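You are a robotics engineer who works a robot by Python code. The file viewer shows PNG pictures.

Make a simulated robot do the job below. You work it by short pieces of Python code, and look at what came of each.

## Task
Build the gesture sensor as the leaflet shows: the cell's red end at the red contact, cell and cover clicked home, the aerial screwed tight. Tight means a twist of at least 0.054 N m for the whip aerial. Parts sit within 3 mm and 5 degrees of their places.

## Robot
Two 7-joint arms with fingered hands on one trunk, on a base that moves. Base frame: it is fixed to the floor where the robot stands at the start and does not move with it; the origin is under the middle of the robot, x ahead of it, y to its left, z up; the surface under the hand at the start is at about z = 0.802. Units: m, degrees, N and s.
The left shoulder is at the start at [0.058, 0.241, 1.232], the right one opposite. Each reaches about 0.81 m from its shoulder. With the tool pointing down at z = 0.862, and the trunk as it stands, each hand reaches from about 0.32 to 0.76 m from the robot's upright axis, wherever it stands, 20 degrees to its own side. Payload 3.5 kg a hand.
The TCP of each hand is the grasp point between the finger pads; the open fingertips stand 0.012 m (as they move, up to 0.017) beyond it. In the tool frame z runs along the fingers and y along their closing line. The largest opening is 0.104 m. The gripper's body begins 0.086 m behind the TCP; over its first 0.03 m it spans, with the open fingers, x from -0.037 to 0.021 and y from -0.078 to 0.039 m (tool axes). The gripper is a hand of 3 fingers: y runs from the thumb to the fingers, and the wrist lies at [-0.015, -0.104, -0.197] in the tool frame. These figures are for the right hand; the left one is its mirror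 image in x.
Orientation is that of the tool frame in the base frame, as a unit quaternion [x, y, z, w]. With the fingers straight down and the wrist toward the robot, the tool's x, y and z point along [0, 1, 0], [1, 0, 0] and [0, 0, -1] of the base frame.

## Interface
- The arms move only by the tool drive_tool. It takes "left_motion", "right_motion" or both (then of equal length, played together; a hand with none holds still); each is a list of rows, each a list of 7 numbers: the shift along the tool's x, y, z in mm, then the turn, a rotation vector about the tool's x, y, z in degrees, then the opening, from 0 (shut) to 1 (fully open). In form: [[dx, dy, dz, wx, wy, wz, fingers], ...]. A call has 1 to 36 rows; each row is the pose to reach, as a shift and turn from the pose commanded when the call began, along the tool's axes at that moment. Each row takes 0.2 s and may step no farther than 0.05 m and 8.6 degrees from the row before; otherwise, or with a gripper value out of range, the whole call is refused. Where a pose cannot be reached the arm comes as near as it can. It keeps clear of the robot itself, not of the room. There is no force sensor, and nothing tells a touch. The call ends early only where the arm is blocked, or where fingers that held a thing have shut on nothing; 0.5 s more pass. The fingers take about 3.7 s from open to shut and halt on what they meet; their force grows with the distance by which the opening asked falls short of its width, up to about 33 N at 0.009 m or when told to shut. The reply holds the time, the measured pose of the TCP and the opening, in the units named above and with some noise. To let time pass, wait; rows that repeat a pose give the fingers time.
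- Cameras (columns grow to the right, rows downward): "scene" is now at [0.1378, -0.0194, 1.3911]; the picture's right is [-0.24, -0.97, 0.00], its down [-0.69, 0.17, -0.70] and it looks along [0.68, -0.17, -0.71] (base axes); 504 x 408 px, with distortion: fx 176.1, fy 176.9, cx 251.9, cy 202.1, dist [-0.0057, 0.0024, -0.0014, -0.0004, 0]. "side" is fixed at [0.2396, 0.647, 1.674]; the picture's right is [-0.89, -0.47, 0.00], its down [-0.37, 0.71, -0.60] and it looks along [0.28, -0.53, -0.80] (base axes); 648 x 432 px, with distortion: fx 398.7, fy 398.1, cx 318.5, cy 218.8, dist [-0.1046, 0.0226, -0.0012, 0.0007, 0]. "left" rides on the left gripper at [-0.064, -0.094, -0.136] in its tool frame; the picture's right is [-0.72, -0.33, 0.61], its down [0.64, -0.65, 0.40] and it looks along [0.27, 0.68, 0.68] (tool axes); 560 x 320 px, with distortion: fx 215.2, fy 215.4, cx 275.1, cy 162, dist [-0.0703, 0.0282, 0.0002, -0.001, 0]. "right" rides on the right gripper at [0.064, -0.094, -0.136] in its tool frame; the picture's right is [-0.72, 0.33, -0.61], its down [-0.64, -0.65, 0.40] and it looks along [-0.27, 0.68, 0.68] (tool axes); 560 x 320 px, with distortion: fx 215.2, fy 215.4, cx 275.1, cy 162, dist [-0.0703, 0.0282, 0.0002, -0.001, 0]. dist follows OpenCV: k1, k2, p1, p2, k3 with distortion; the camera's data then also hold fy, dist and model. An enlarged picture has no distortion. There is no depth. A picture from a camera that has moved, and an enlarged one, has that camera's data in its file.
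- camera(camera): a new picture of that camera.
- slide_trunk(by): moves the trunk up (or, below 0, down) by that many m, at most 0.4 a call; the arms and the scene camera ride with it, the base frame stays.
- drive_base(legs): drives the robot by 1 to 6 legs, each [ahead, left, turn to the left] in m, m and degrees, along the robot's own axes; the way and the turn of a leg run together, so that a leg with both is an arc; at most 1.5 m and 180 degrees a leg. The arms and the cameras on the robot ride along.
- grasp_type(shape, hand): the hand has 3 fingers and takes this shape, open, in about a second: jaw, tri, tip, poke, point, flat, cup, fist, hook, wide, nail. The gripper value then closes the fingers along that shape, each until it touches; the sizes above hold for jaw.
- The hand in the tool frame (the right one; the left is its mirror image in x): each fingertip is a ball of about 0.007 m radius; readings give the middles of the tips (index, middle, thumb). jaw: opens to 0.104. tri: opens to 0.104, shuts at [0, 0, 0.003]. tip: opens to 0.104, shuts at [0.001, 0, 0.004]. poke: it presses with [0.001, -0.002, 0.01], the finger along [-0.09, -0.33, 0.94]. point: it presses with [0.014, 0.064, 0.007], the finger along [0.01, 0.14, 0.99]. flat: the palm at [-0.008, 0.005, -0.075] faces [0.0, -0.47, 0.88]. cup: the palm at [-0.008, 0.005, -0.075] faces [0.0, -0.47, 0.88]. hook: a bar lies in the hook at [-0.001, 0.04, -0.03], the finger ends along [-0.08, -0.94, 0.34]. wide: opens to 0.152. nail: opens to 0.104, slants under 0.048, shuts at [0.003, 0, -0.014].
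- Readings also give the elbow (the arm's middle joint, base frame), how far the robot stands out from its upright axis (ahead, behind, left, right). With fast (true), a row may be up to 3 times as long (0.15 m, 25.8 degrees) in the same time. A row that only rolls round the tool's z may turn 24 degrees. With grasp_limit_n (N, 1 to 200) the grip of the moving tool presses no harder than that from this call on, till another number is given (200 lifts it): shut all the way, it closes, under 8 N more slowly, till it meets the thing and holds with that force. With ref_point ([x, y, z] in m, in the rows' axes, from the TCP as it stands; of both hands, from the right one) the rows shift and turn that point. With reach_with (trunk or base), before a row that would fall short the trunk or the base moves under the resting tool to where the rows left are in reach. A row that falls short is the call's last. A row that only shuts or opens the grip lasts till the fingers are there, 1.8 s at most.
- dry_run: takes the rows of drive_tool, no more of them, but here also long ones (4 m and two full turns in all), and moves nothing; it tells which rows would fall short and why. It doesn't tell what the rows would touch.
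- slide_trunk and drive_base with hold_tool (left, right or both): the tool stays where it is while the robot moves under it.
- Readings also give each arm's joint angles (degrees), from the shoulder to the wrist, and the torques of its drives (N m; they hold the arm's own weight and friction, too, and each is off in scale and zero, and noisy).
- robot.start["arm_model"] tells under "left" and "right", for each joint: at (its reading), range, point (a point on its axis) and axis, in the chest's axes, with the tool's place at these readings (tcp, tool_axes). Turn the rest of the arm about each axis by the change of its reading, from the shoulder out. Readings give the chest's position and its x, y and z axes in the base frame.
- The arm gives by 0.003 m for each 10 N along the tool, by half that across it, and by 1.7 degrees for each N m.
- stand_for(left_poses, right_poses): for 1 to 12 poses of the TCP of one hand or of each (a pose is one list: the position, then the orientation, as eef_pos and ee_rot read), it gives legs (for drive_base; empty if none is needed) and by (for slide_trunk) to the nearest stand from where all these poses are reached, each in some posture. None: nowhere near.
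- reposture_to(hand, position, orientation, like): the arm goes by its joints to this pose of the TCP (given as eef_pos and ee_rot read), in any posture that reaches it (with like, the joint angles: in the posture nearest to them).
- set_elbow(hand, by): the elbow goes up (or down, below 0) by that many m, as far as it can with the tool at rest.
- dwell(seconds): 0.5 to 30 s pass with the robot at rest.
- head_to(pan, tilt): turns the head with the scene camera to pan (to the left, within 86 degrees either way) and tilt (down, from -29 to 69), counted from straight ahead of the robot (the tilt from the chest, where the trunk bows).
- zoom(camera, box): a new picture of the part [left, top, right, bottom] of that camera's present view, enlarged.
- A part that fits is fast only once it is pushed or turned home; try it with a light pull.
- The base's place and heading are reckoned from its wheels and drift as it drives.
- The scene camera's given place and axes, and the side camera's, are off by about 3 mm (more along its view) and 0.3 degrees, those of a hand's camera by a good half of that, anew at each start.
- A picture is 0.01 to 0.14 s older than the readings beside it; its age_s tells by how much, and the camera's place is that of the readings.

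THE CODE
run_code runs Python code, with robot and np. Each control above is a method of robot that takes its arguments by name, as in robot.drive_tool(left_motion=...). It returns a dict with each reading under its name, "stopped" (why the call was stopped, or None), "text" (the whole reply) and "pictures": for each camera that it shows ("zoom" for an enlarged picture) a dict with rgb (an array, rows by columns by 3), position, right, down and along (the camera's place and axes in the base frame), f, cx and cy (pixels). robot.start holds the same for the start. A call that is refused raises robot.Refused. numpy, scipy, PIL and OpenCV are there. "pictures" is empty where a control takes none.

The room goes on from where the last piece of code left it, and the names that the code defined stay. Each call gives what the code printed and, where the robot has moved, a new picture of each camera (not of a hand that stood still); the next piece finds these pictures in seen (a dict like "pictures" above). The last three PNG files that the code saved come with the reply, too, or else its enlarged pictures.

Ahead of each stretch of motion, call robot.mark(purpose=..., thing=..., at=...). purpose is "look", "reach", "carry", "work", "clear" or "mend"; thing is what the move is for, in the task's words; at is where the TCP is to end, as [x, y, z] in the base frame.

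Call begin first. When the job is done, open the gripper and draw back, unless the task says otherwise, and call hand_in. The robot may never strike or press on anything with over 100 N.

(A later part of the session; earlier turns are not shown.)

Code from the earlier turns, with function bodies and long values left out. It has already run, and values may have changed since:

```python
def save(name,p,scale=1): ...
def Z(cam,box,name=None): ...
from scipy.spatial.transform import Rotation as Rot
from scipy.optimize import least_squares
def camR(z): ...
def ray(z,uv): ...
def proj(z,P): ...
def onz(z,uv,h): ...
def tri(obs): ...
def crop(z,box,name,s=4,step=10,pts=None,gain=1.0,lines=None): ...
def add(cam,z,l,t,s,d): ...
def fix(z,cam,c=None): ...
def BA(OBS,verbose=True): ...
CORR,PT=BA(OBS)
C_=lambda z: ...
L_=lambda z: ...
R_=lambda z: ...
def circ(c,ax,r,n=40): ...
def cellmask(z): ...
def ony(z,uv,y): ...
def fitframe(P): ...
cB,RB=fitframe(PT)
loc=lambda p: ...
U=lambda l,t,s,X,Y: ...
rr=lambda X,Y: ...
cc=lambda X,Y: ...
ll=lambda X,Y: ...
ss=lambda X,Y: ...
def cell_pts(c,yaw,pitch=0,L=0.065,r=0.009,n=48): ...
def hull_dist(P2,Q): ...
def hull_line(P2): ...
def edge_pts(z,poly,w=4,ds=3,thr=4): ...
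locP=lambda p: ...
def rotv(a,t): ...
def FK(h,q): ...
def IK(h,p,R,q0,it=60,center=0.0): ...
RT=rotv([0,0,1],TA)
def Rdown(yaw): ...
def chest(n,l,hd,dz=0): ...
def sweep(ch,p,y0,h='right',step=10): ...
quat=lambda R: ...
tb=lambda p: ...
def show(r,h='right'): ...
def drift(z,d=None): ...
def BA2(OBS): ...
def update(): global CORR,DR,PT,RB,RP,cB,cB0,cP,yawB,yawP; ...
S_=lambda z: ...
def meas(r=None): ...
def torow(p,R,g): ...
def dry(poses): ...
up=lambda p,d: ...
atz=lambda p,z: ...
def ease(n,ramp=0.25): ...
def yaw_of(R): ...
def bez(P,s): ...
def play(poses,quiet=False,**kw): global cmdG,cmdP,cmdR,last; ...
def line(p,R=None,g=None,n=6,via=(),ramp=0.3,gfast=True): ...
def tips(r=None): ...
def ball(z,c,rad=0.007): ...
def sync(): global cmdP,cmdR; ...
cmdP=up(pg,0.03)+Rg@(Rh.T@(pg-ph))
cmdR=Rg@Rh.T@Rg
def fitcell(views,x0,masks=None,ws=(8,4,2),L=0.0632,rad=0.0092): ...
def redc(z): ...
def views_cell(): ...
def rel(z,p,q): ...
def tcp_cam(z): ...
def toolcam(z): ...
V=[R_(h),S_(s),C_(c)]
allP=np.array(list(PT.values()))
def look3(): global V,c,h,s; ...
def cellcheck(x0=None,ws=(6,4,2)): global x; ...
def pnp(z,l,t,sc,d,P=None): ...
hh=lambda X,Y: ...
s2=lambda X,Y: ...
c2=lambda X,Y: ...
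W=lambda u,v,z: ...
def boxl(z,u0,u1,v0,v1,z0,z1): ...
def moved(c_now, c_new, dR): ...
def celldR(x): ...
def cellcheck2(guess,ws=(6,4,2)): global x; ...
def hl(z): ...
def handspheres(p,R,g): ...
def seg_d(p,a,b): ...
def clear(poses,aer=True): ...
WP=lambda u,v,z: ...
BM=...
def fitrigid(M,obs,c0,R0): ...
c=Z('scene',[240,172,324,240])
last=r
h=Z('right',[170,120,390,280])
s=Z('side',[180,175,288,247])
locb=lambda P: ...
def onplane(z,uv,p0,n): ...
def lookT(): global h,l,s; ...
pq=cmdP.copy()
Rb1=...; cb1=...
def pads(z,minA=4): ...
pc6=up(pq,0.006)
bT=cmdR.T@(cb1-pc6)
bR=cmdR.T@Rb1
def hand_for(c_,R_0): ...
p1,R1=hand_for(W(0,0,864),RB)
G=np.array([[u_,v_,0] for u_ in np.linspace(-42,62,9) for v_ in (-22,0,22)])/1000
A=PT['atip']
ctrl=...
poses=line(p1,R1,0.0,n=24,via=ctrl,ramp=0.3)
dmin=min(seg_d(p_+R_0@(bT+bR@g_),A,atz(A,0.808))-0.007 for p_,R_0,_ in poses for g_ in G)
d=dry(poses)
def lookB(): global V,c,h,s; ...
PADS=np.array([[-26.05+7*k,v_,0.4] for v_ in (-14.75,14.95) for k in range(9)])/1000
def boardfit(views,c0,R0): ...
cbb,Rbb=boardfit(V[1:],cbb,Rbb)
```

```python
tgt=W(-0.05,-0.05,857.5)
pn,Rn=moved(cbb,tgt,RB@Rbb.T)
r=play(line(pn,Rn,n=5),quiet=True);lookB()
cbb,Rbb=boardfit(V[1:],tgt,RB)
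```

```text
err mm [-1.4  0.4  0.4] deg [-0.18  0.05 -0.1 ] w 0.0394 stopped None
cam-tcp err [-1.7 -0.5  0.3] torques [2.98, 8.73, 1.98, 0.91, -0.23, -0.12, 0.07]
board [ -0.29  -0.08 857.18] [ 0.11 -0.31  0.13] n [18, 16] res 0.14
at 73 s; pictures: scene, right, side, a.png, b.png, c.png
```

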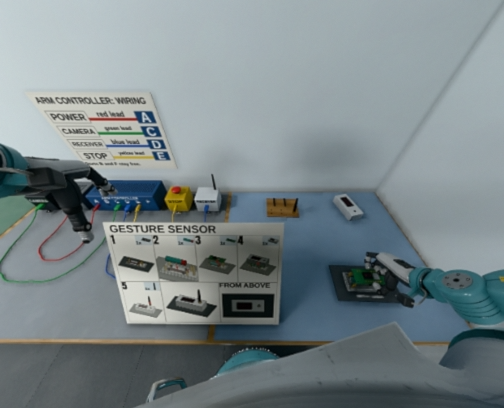

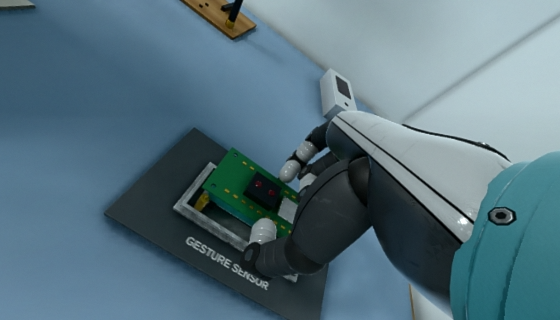

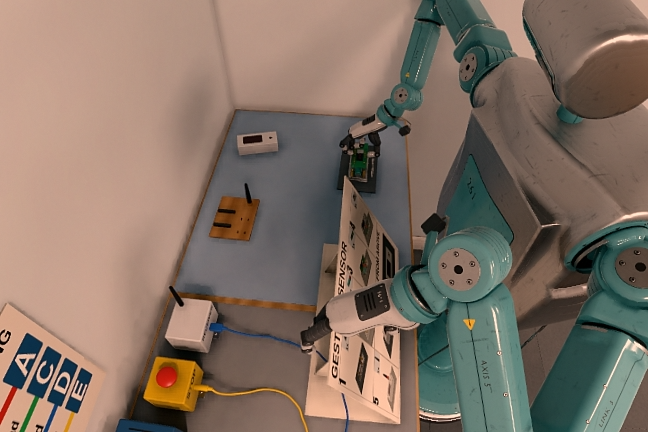

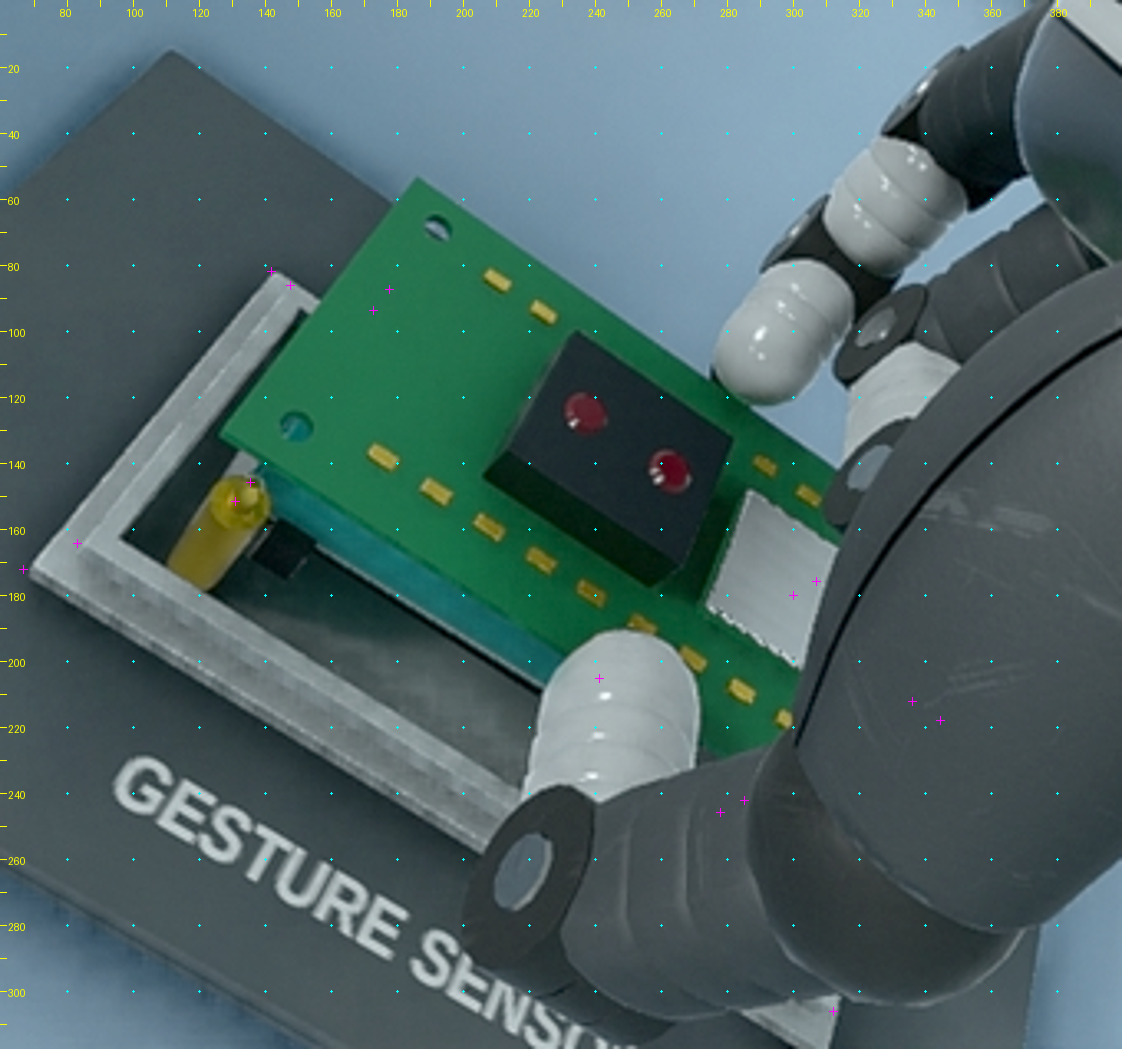

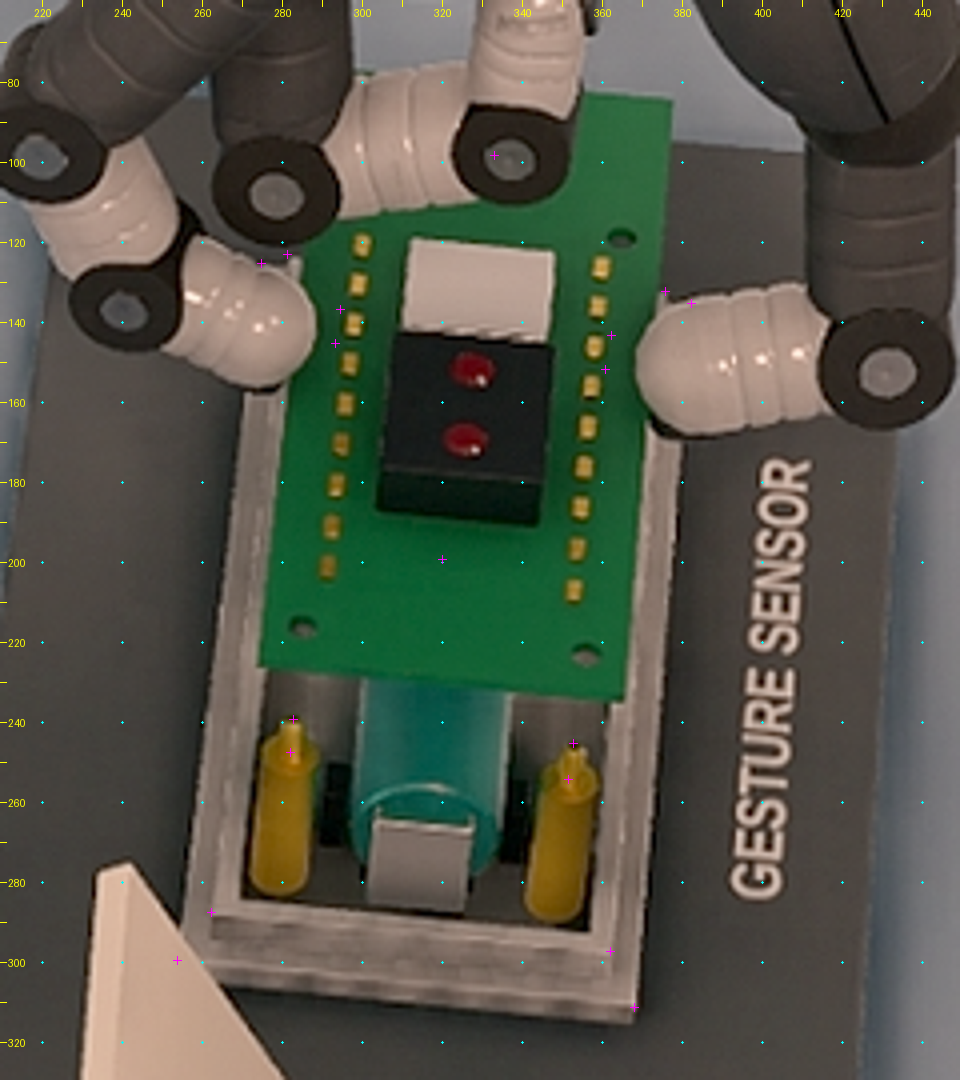

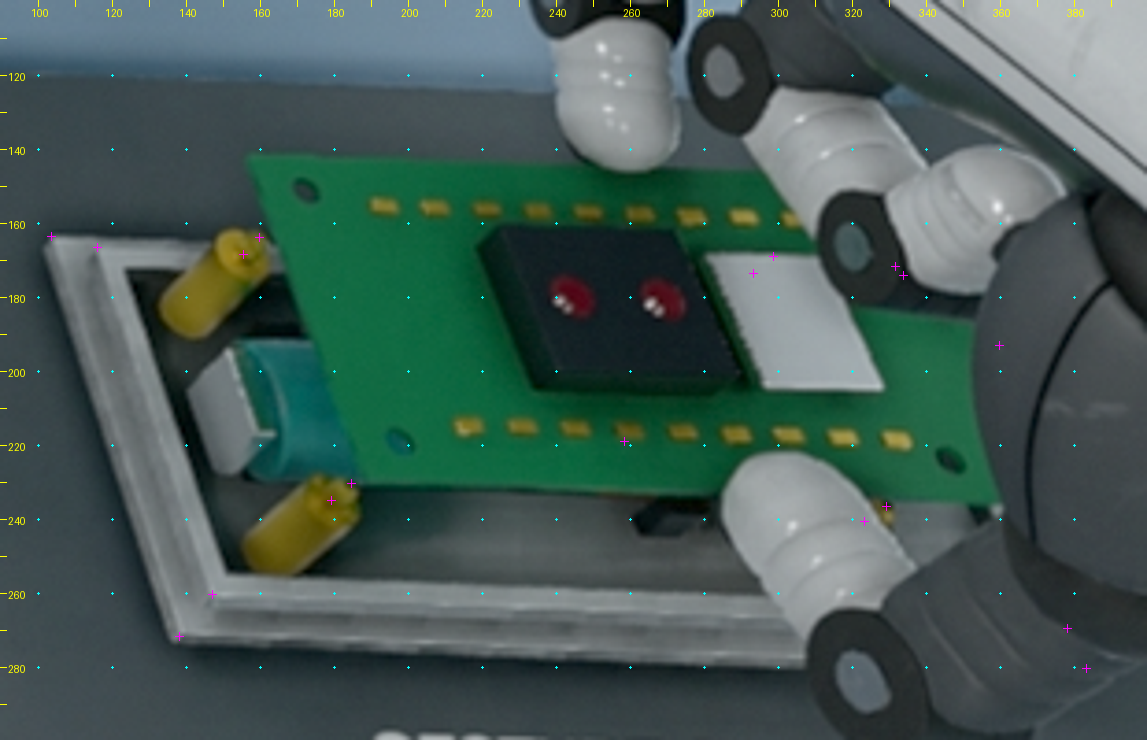

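```python
tgt=W(-0.15,-0.1,843.5)
pn,Rn=moved(cbb,tgt,RB@Rbb.T)
r=play(line(pn,Rn,n=6),quiet=True);lookB()
cbb,Rbb=boardfit(V[1:],tgt,RB)
e=loc(cbb);ang=np.degrees(Rot.from_matrix(RB.T@Rbb).as_rotvec())
if np.hypot(e[0],e[1])<0.7 and np.abs(ang).max()<0.8:
    tgt=W(-0.15,-0.1,836.8)
    pn,Rn=moved(cbb,tgt,np.eye(3))
    r=play(line(pn,Rn,n=5),quiet=True);lookB()
    cbb,Rbb=boardfit(V[1:],up(tgt,0.001),RB)
```

```text
err mm [-0.7 -0.1 -0.9] deg [-0.43 -0.16  0.03] w 0.0394 stopped None
cam-tcp err [-1.5 -1.5 -0.2] torques [2.41, 8.82, 1.94, 1.13, -0.23, -0.31, 0.07]
board [ -0.03   0.39 843.01] [-0.08 -1.59  0.  ] n [18, 14] res 0.17
at 74 s; pictures: scene, right, side, a.png, b.png, c.png
```

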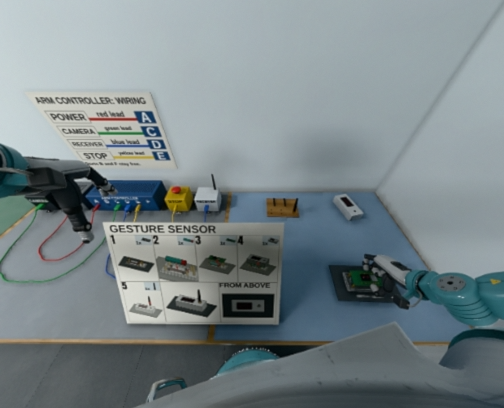

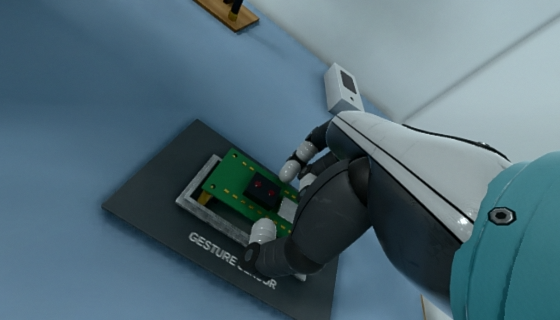

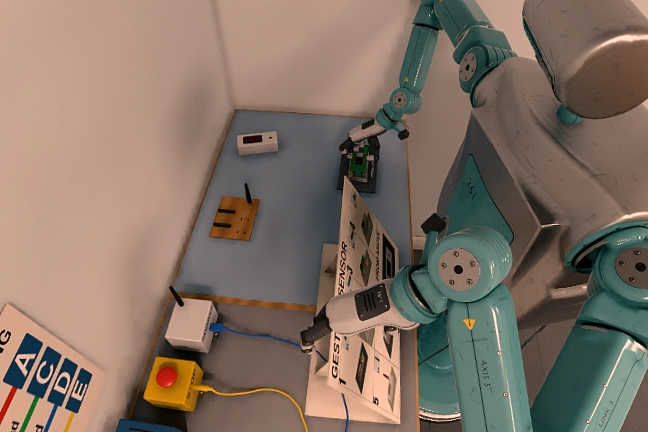

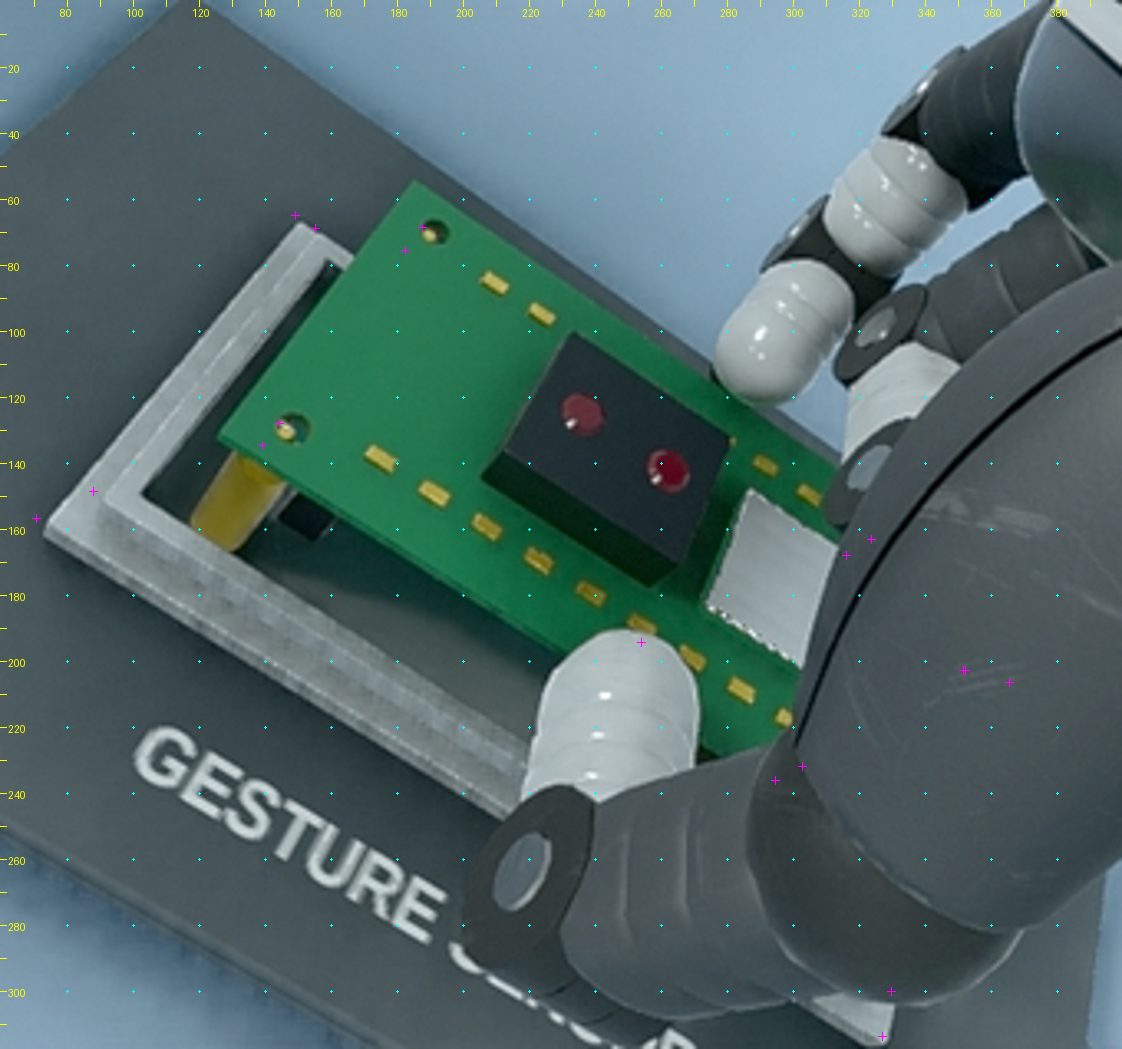

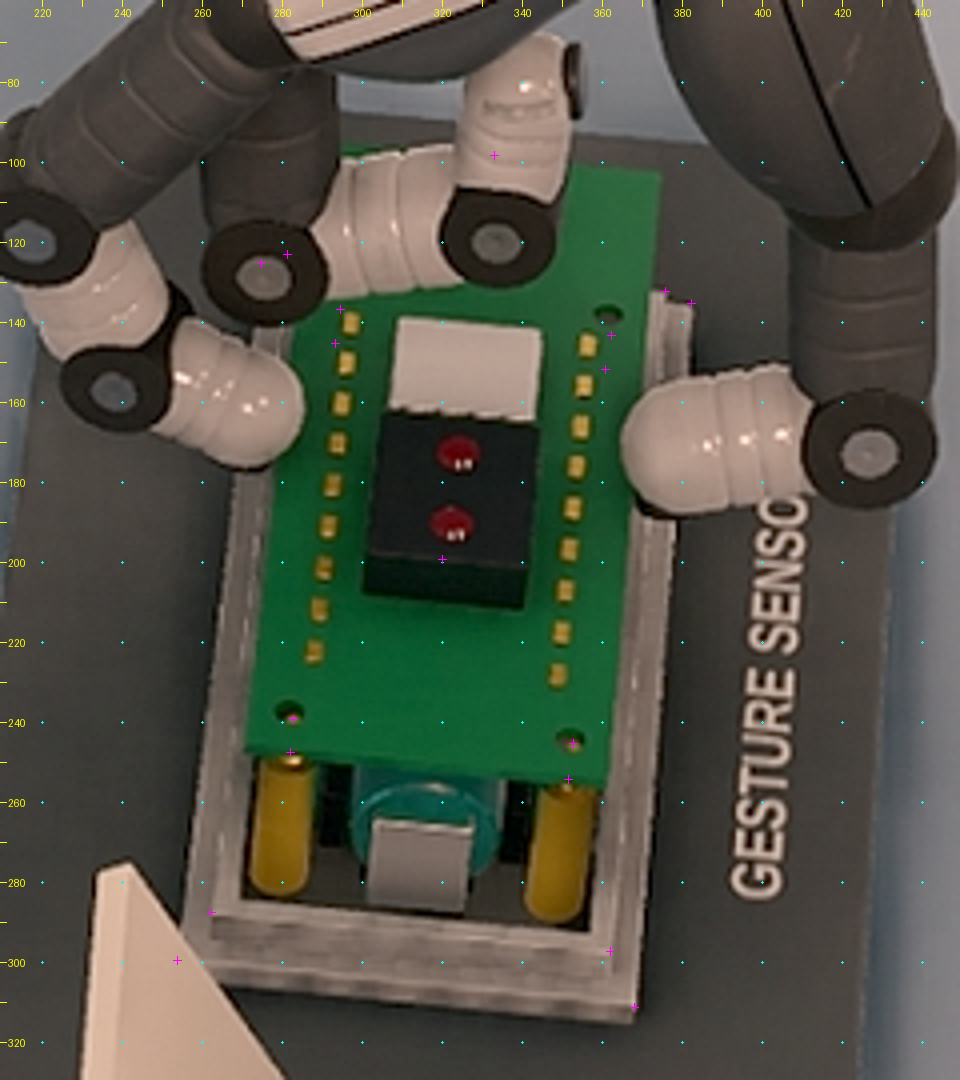

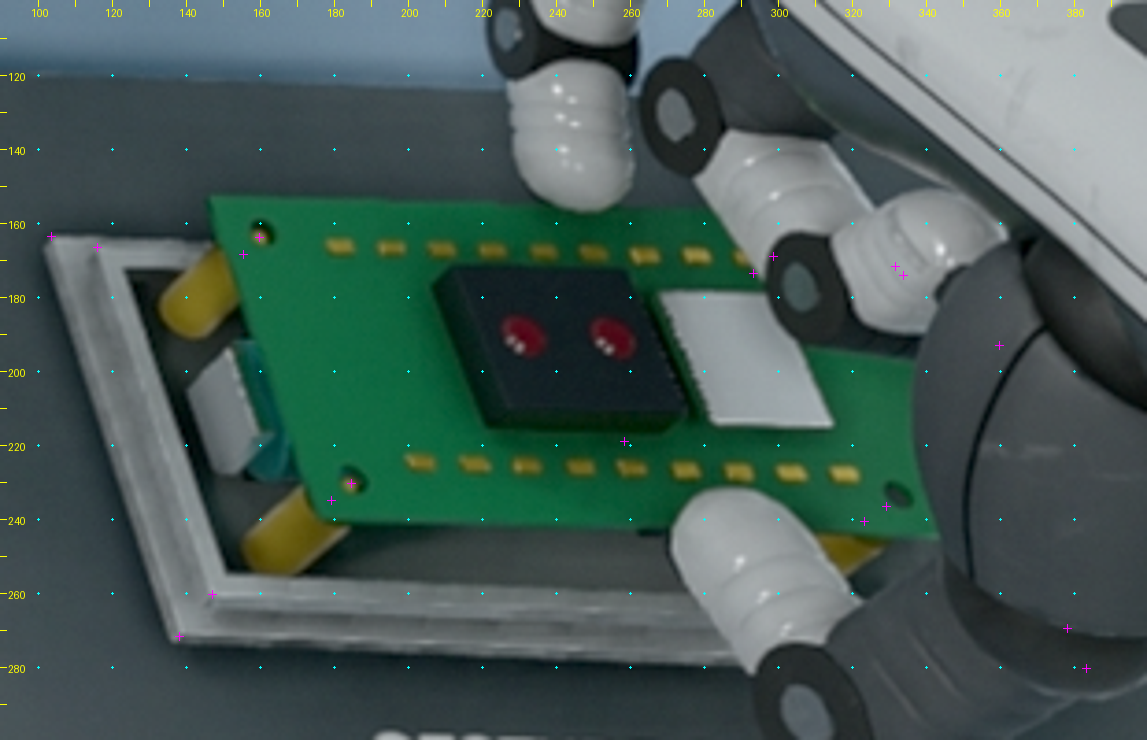

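```python
tgt=W(-0.1,-0.05,836.8)
pn,Rn=moved(cbb,tgt,RB@Rbb.T)
r=play(line(pn,Rn,n=5),quiet=True);lookB()
cbb,Rbb=boardfit(V[1:],up(tgt,0.0005),RB)
```

```text
err mm [-1.2  0.1  0.3] deg [-0.34  0.06  0.08] w 0.0378 stopped None
cam-tcp err [-1.3 -0.3  0.1] torques [2.68, 9.22, 1.94, 1.17, -0.27, -0.37, 0.06]
board [ -0.18   0.05 836.85] [-0.78  0.12  0.33] n [18, 15] res 0.13
at 76 s; pictures: scene, right, side, a.png, b.png, c.png
```

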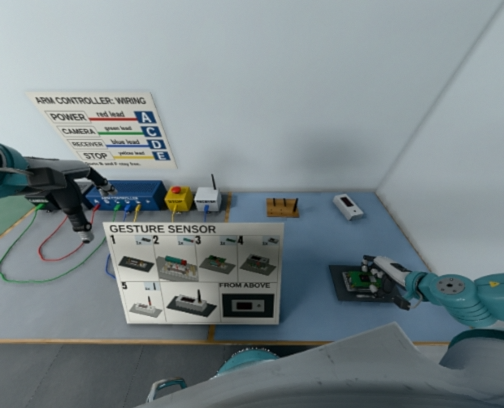

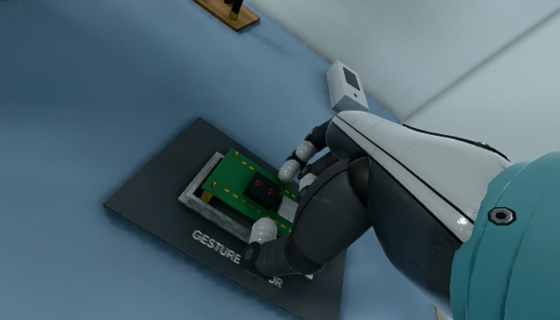

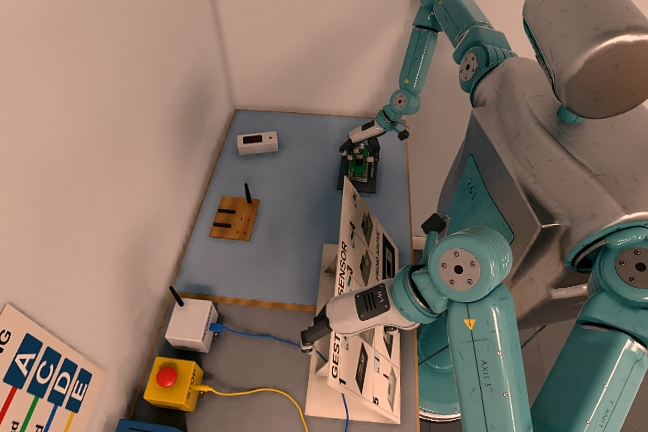

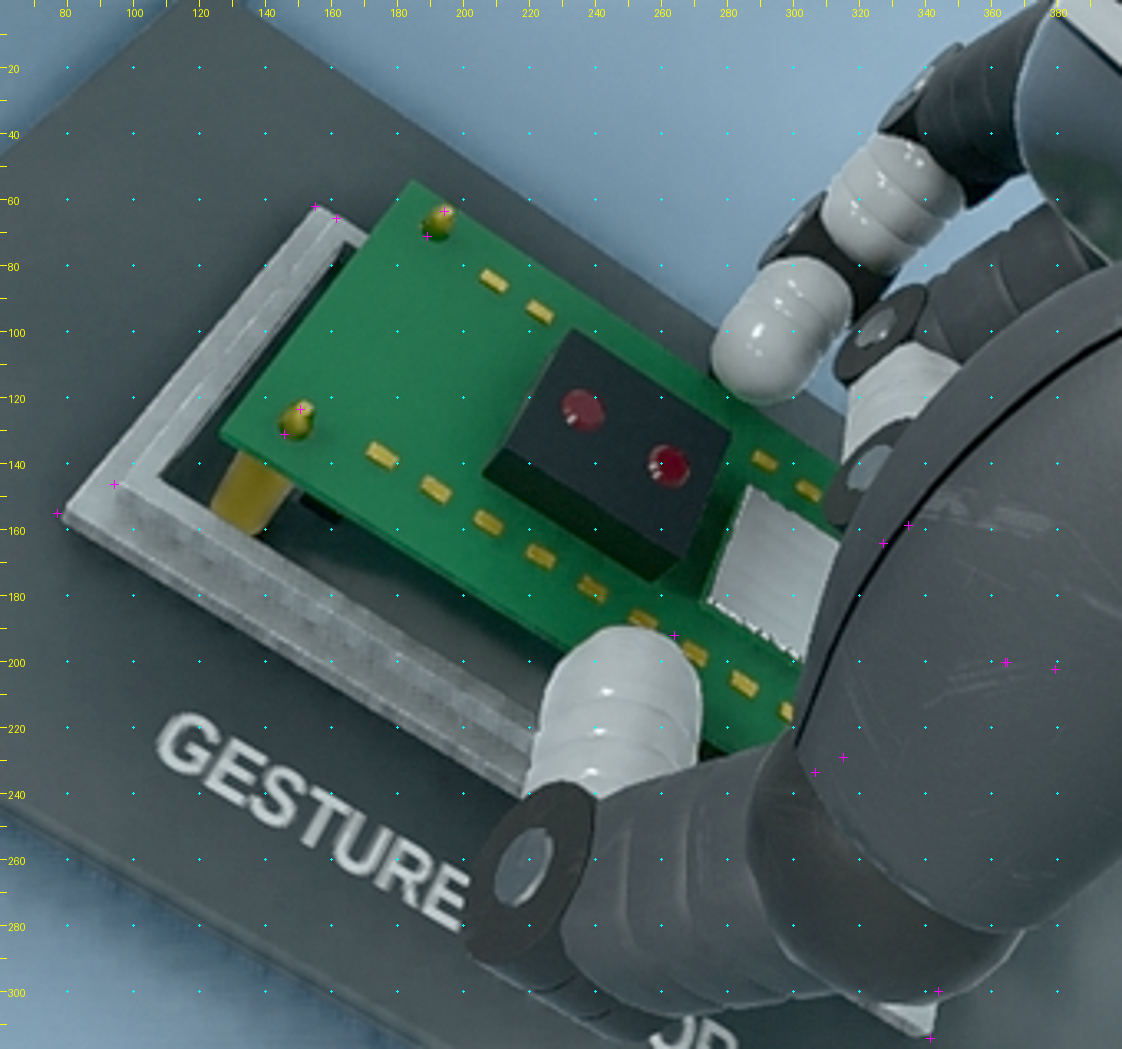

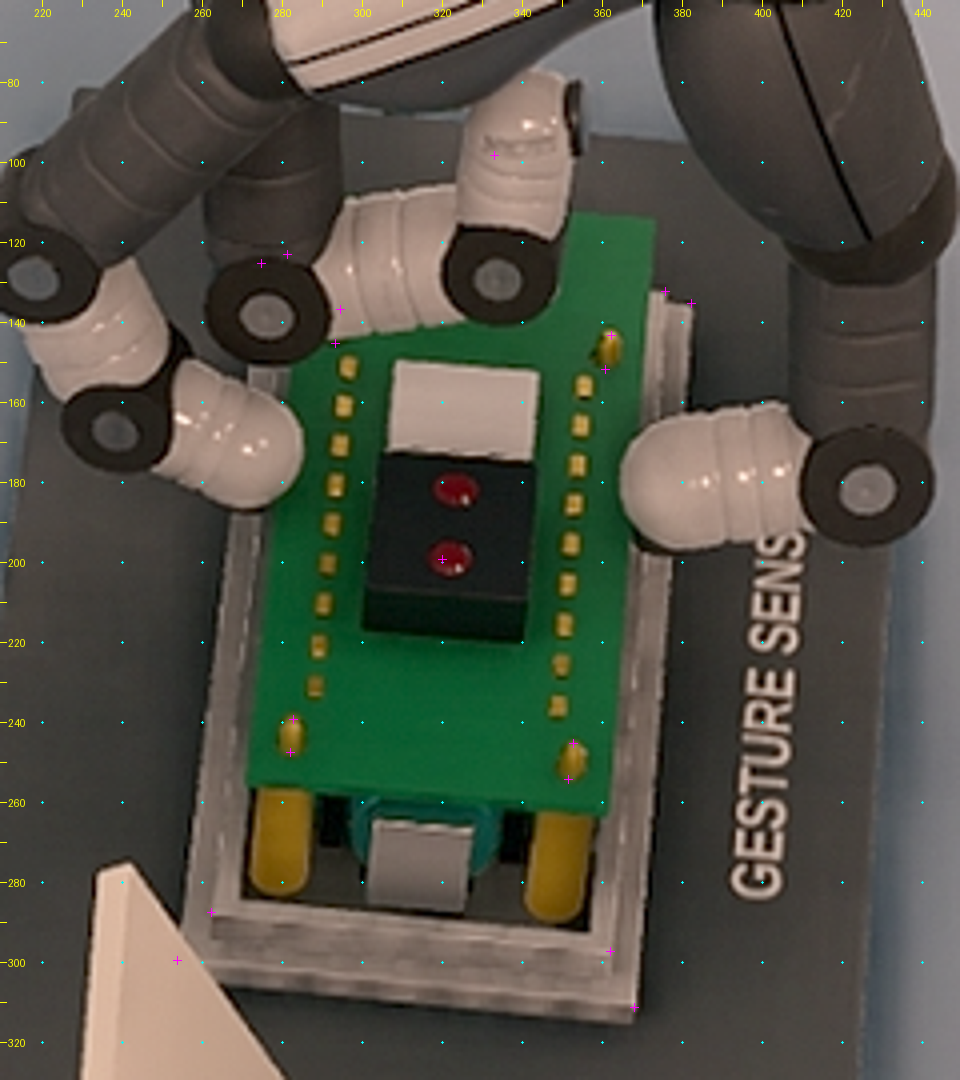

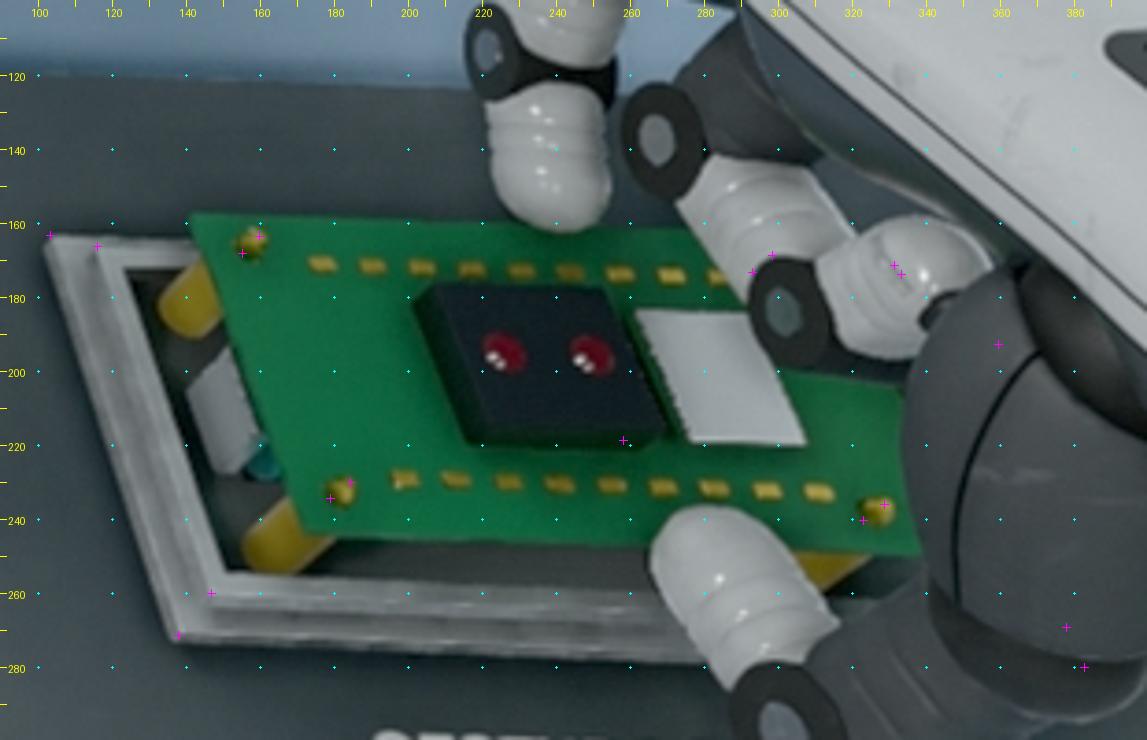

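```python
pq=up(cmdP,-0.001)
robot.mark(purpose='clear',thing='board',at=up(pq,0.04).tolist())
r=play([(pq,cmdR,0.0),(pq,cmdR,0.46),(pq,cmdR,0.46)],quiet=True);print(r['right_fingertips'])
if r['right_width']>0.0445:
    pe=atz(pq+RT@[0.02,0,0],0.873)
    r=play(line(pe,Rdown(yawB-3),0.46,n=7,via=[up(pq,0.015),up(pq,0.035)]),quiet=True)
lookB();cbb,Rbb=boardfit(V[1:],cbb,Rbb)
covC=np.mean([PT[k] for k in ('cFL','cFR','cNL','cNR')],0);u=PT['cNL']+PT['cNR']-PT['cFL']-PT['cFR'];u[2]=0;u/=np.linalg.norm(u);RC=np.array([u,np.cross([0,0,1],u),[0,0,1]]).T
print(covC,yaw_of(RC));print({k:((PT[k]-covC)@RC*1000).round(1).tolist() for k in PT if k[0] in 'cd'})
Rc=Rdown(yaw_of(RC));pc=covC+Rc[:,0]*0.0015+[0,0,-0.009]
dry([(atz((cmdP+pc)/2,0.89),Rdown(-20)),(up(pc,0.04),Rc),(pc,Rc),(up(pc,0.05),Rc),(atz((cB+pc)/2,0.89),Rdown(-15)),(W(8.4,0,887),Rdown(yawB)),(W(8.4,0,825),Rdown(yawB))]);
```

```text
err mm [-2.1 -0.4 -0.4] deg [-0.42  0.12  0.18] w 0.0487 stopped None
[[0.0019, 0.0309, -0.0138], [-0.0092, -0.0043, -0.0492], [0.0009, -0.0323, -0.0138]]
  err mm [-1.   0.5 -0.7] deg [-0.09  0.07  0.07] w 0.0487 stopped None
cam-tcp err [-0.6 -0.5 -0.4] torques [2.83, 9.24, 2.26, 1.23, -0.31, -0.06, 0.07]
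board [  0.02   0.15 836.53] [-0.13  0.08  0.05] n [18, 16] res 0.11
[ 0.8454 -0.1046  0.8353] -53.981475678820665
{'cFL': [-61.7, -27.7, -0.1], 'cFR': [-62.0, 27.7, -0.3], 'cH': [42.2, -0.3, 0.5], 'cNL': [61.8, -27.3, -0.1], 'cNR': [61.9, 27.3, 0.4], 'dFL': [-61.6, -27.8, -34.4], 'dNL': [61.9, -28.0, -33.5], 'dNR': [61.9, 27.5, -33.3]}
every row is in reach
right fingertips at the last pose, as now bent (base frame): [[0.552, -0.153, 0.839], [0.523, -0.174, 0.872], [0.493, -0.174, 0.839]]
at 79 s; pictures: scene, right, side, a.png, b.png, c.png
```

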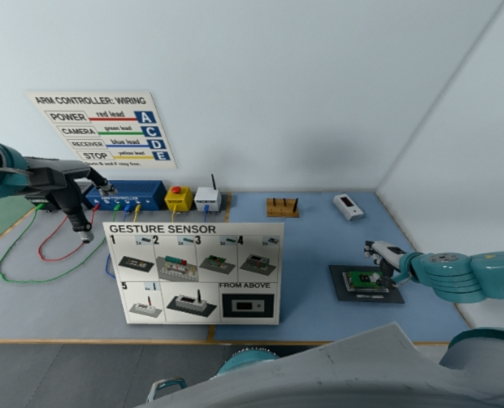

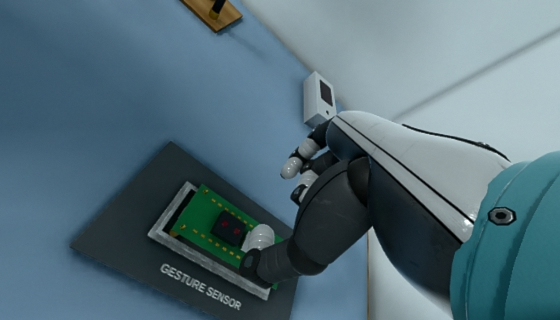

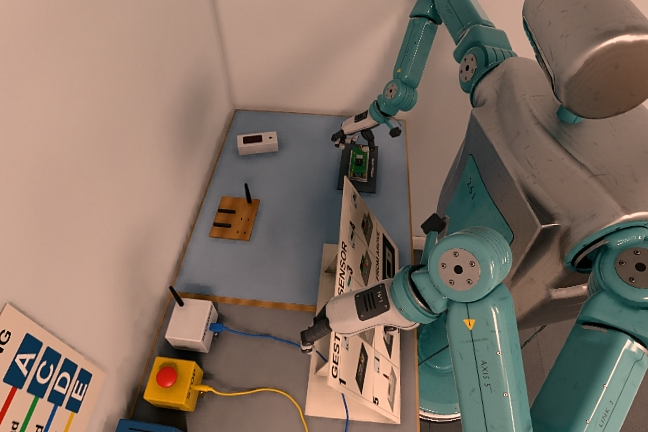

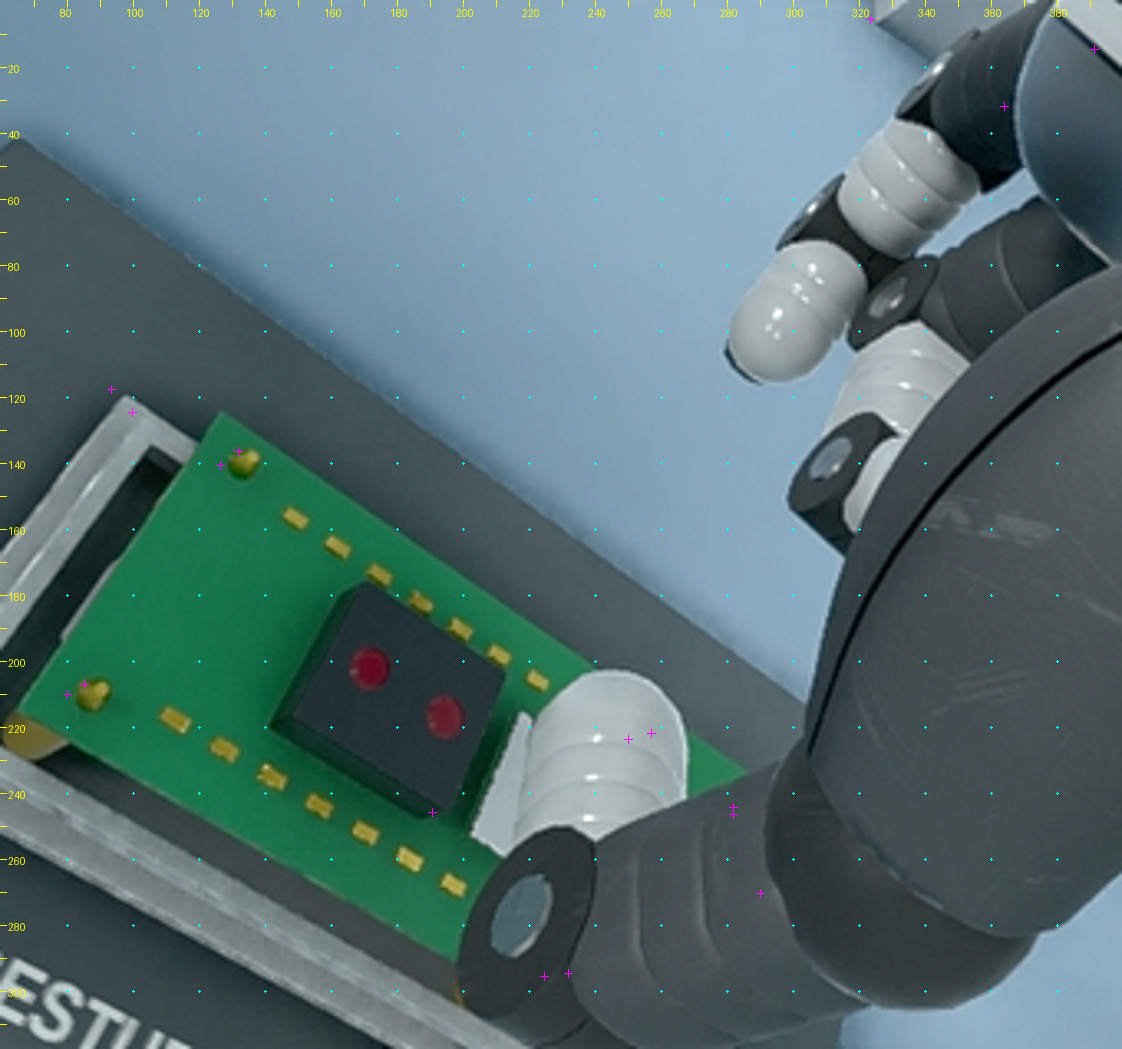

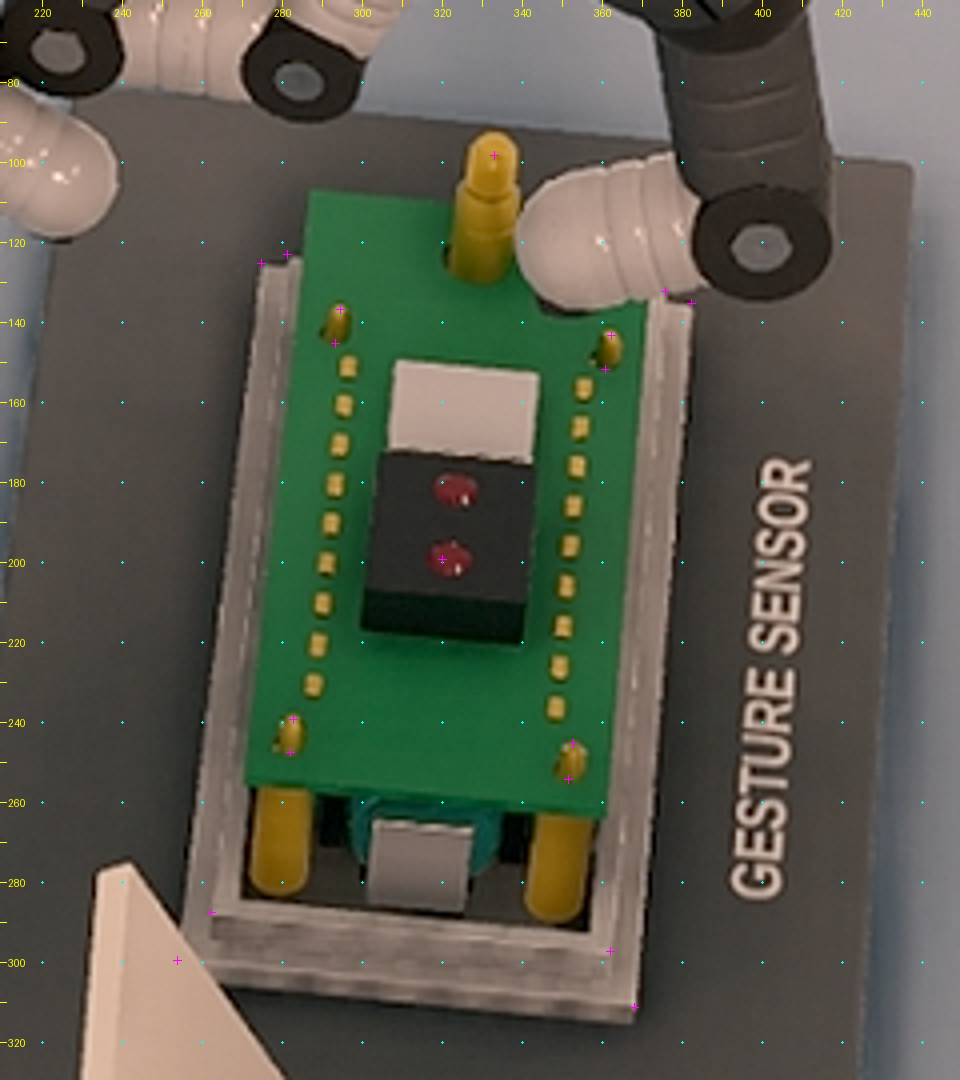

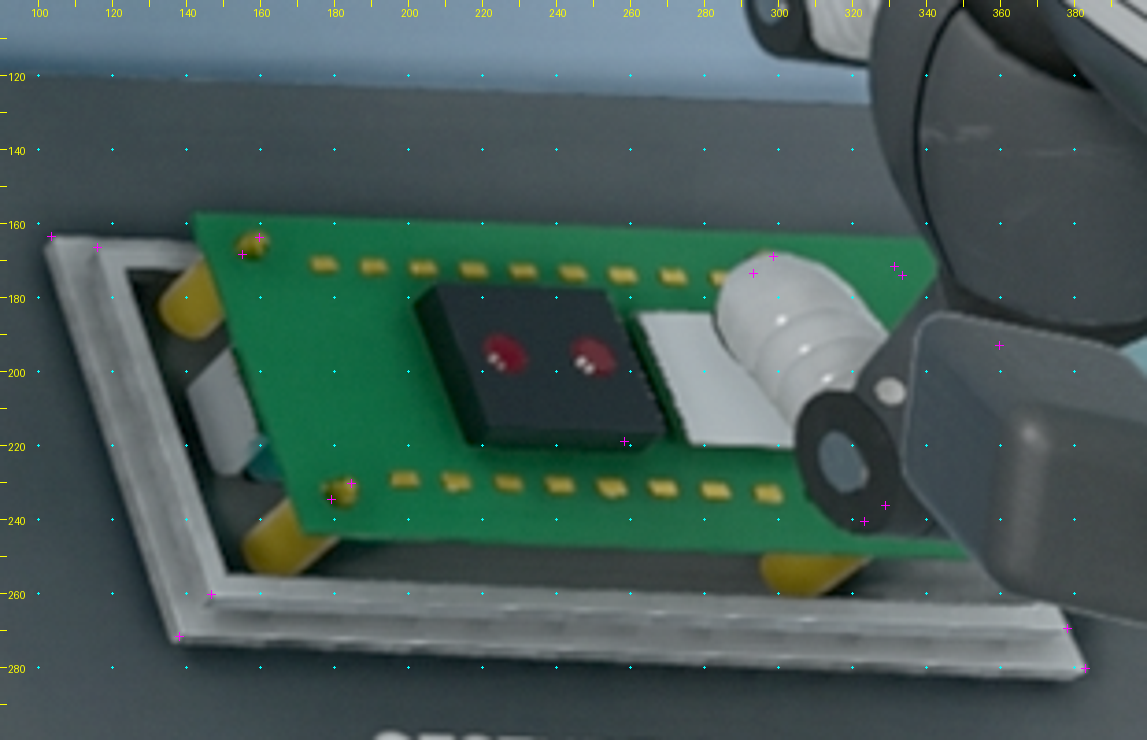

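```python
robot.mark(purpose='reach',thing='cover',at=pc.tolist())
r=robot.grasp_type(shape='jaw',hand='right');last=r;cmdG=1.0;print(r['stopped'],r['right_fingertips'])
pc=covC+Rc[:,0]*0.0015+[0.001,0.0003,-0.009]
y0=yaw_of(cmdR);y1=yaw_of(Rc);n=18;ss_=ease(n,0.3);sy=np.r_[ease(13,0.25),[1]*5]
ctrl=[cmdP,atz(cmdP*0.7+pc*0.3,0.895),atz(pc,0.91),atz(pc,0.895),atz(pc,0.87),pc]
poses=[(bez(ctrl,s_),Rdown(y0+(y1-y0)*t),0.72) for s_,t in zip(ss_,sy)]
def boxd(P,c_,R_0,half):
    q=np.abs((P-c_)@R_0)-half;return np.linalg.norm(np.maximum(q,0))
dm=[min(boxd(cc_,up(covC,-0.017),RC,np.array([0.062,0.0277,0.017]))-rad for cc_,rad in handspheres(*p_)) for p_ in poses];print(np.round(dm,3))
clear(poses);d=dry(poses)
if min(dm)>0.005 and 'every row is in reach' in d['text']:
    r=play(poses,grasp_limit_n=20)
CV=np.array([[a*61.8,b*27.6,z_] for z_ in (0,-34) for a,b in ((-1,-1),(1,-1),(1,1),(-1,1))])/1000
CE=[(0,1),(1,2),(2,3),(3,0),(4,5),(5,6),(6,7),(7,4),(0,4),(1,5),(2,6),(3,7)]
def covlines(z,c_,R_0): 
    uv=proj(z,c_+CV@R_0.T);return [uv[list(e)] for e in visedges(z,c_,R_0)]
FACES=[((0,0,1),(0,1,2,3)),((0,-1,0),(0,1,5,4)),((1,0,0),(1,2,6,5)),((0,1,0),(2,3,7,6)),((-1,0,0),(3,0,4,7))]
def visedges(z,c_,R_0):
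    o=R_0.T@(np.array(z['position'])-c_);vis=[f for n_,f in FACES if (o-CV[f[0]])@np.array(n_)>0]
    return [e for e in CE if any(e[0] in f and e[1] in f for f in vis)]
h=Z('right',[150,100,400,290]);s=Z('side',[204,100,312,172])
crop(R_(h),(40,0,440,318),'a.png',2.5,lines=covlines(R_(h),covC,RC),gain=1.3);crop(s,(160,100,500,380),'b.png',3,lines=covlines(S_(s),covC,RC),gain=1.3)
```

```text
None [[0.0045, 0.0564, 0.0044], [-0.0113, 0.0507, 0.0054], [0.0008, -0.0577, 0.0019]]
[0.174 0.161 0.14  0.107 0.073 0.052 0.048 0.047 0.045 0.041 0.036 0.03  0.022 0.015 0.009 0.008 0.008 0.008]
{'aer': np.float64(0.125), 'leaf': np.float64(0.176), 'back': np.float64(0.058), 'right': np.float64(0.129)}
every row is in reach
right fingertips at the last pose, as now bent (base frame): [[0.885, -0.146, 0.823], [0.87, -0.155, 0.822], [0.812, -0.056, 0.824]]
stopped None t 83.6
  right_eef_pos [0.8472, -0.1038, 0.8238]
  right_ee_rot [0.951, 0.31, 0.0, -0.001]
  right_width 0.0752
  right_fingertips [[0.0062, 0.0444, 0.0039], [-0.0106, 0.0438, 0.0043], [0.0005, -0.0452, 0.0033]]
  right_joint angles [58.6, 37.5, -49.4, 41.5, 21.7, -78.2, 94.1]
  right_joint torques [15.1, 4.13, 2.34, 1.94, -0.45, 0.07, 0.06]
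  chest position [0.1068, 0.0473, 1.2338]
  robot x, y, heading [0.0765, 0.0188, 35.1]
  elbow(table) [ 0.439 -0.335  1.091]
  err mm [-0.4 -0.4 -2.5] deg [0.11 0.04 0.09] w 0.0752 stopped None
  * right joints allow a turn about the tool's z of [10.0, -80.0]
at 84 s; pictures: scene, right, side, a.png, b.png
```

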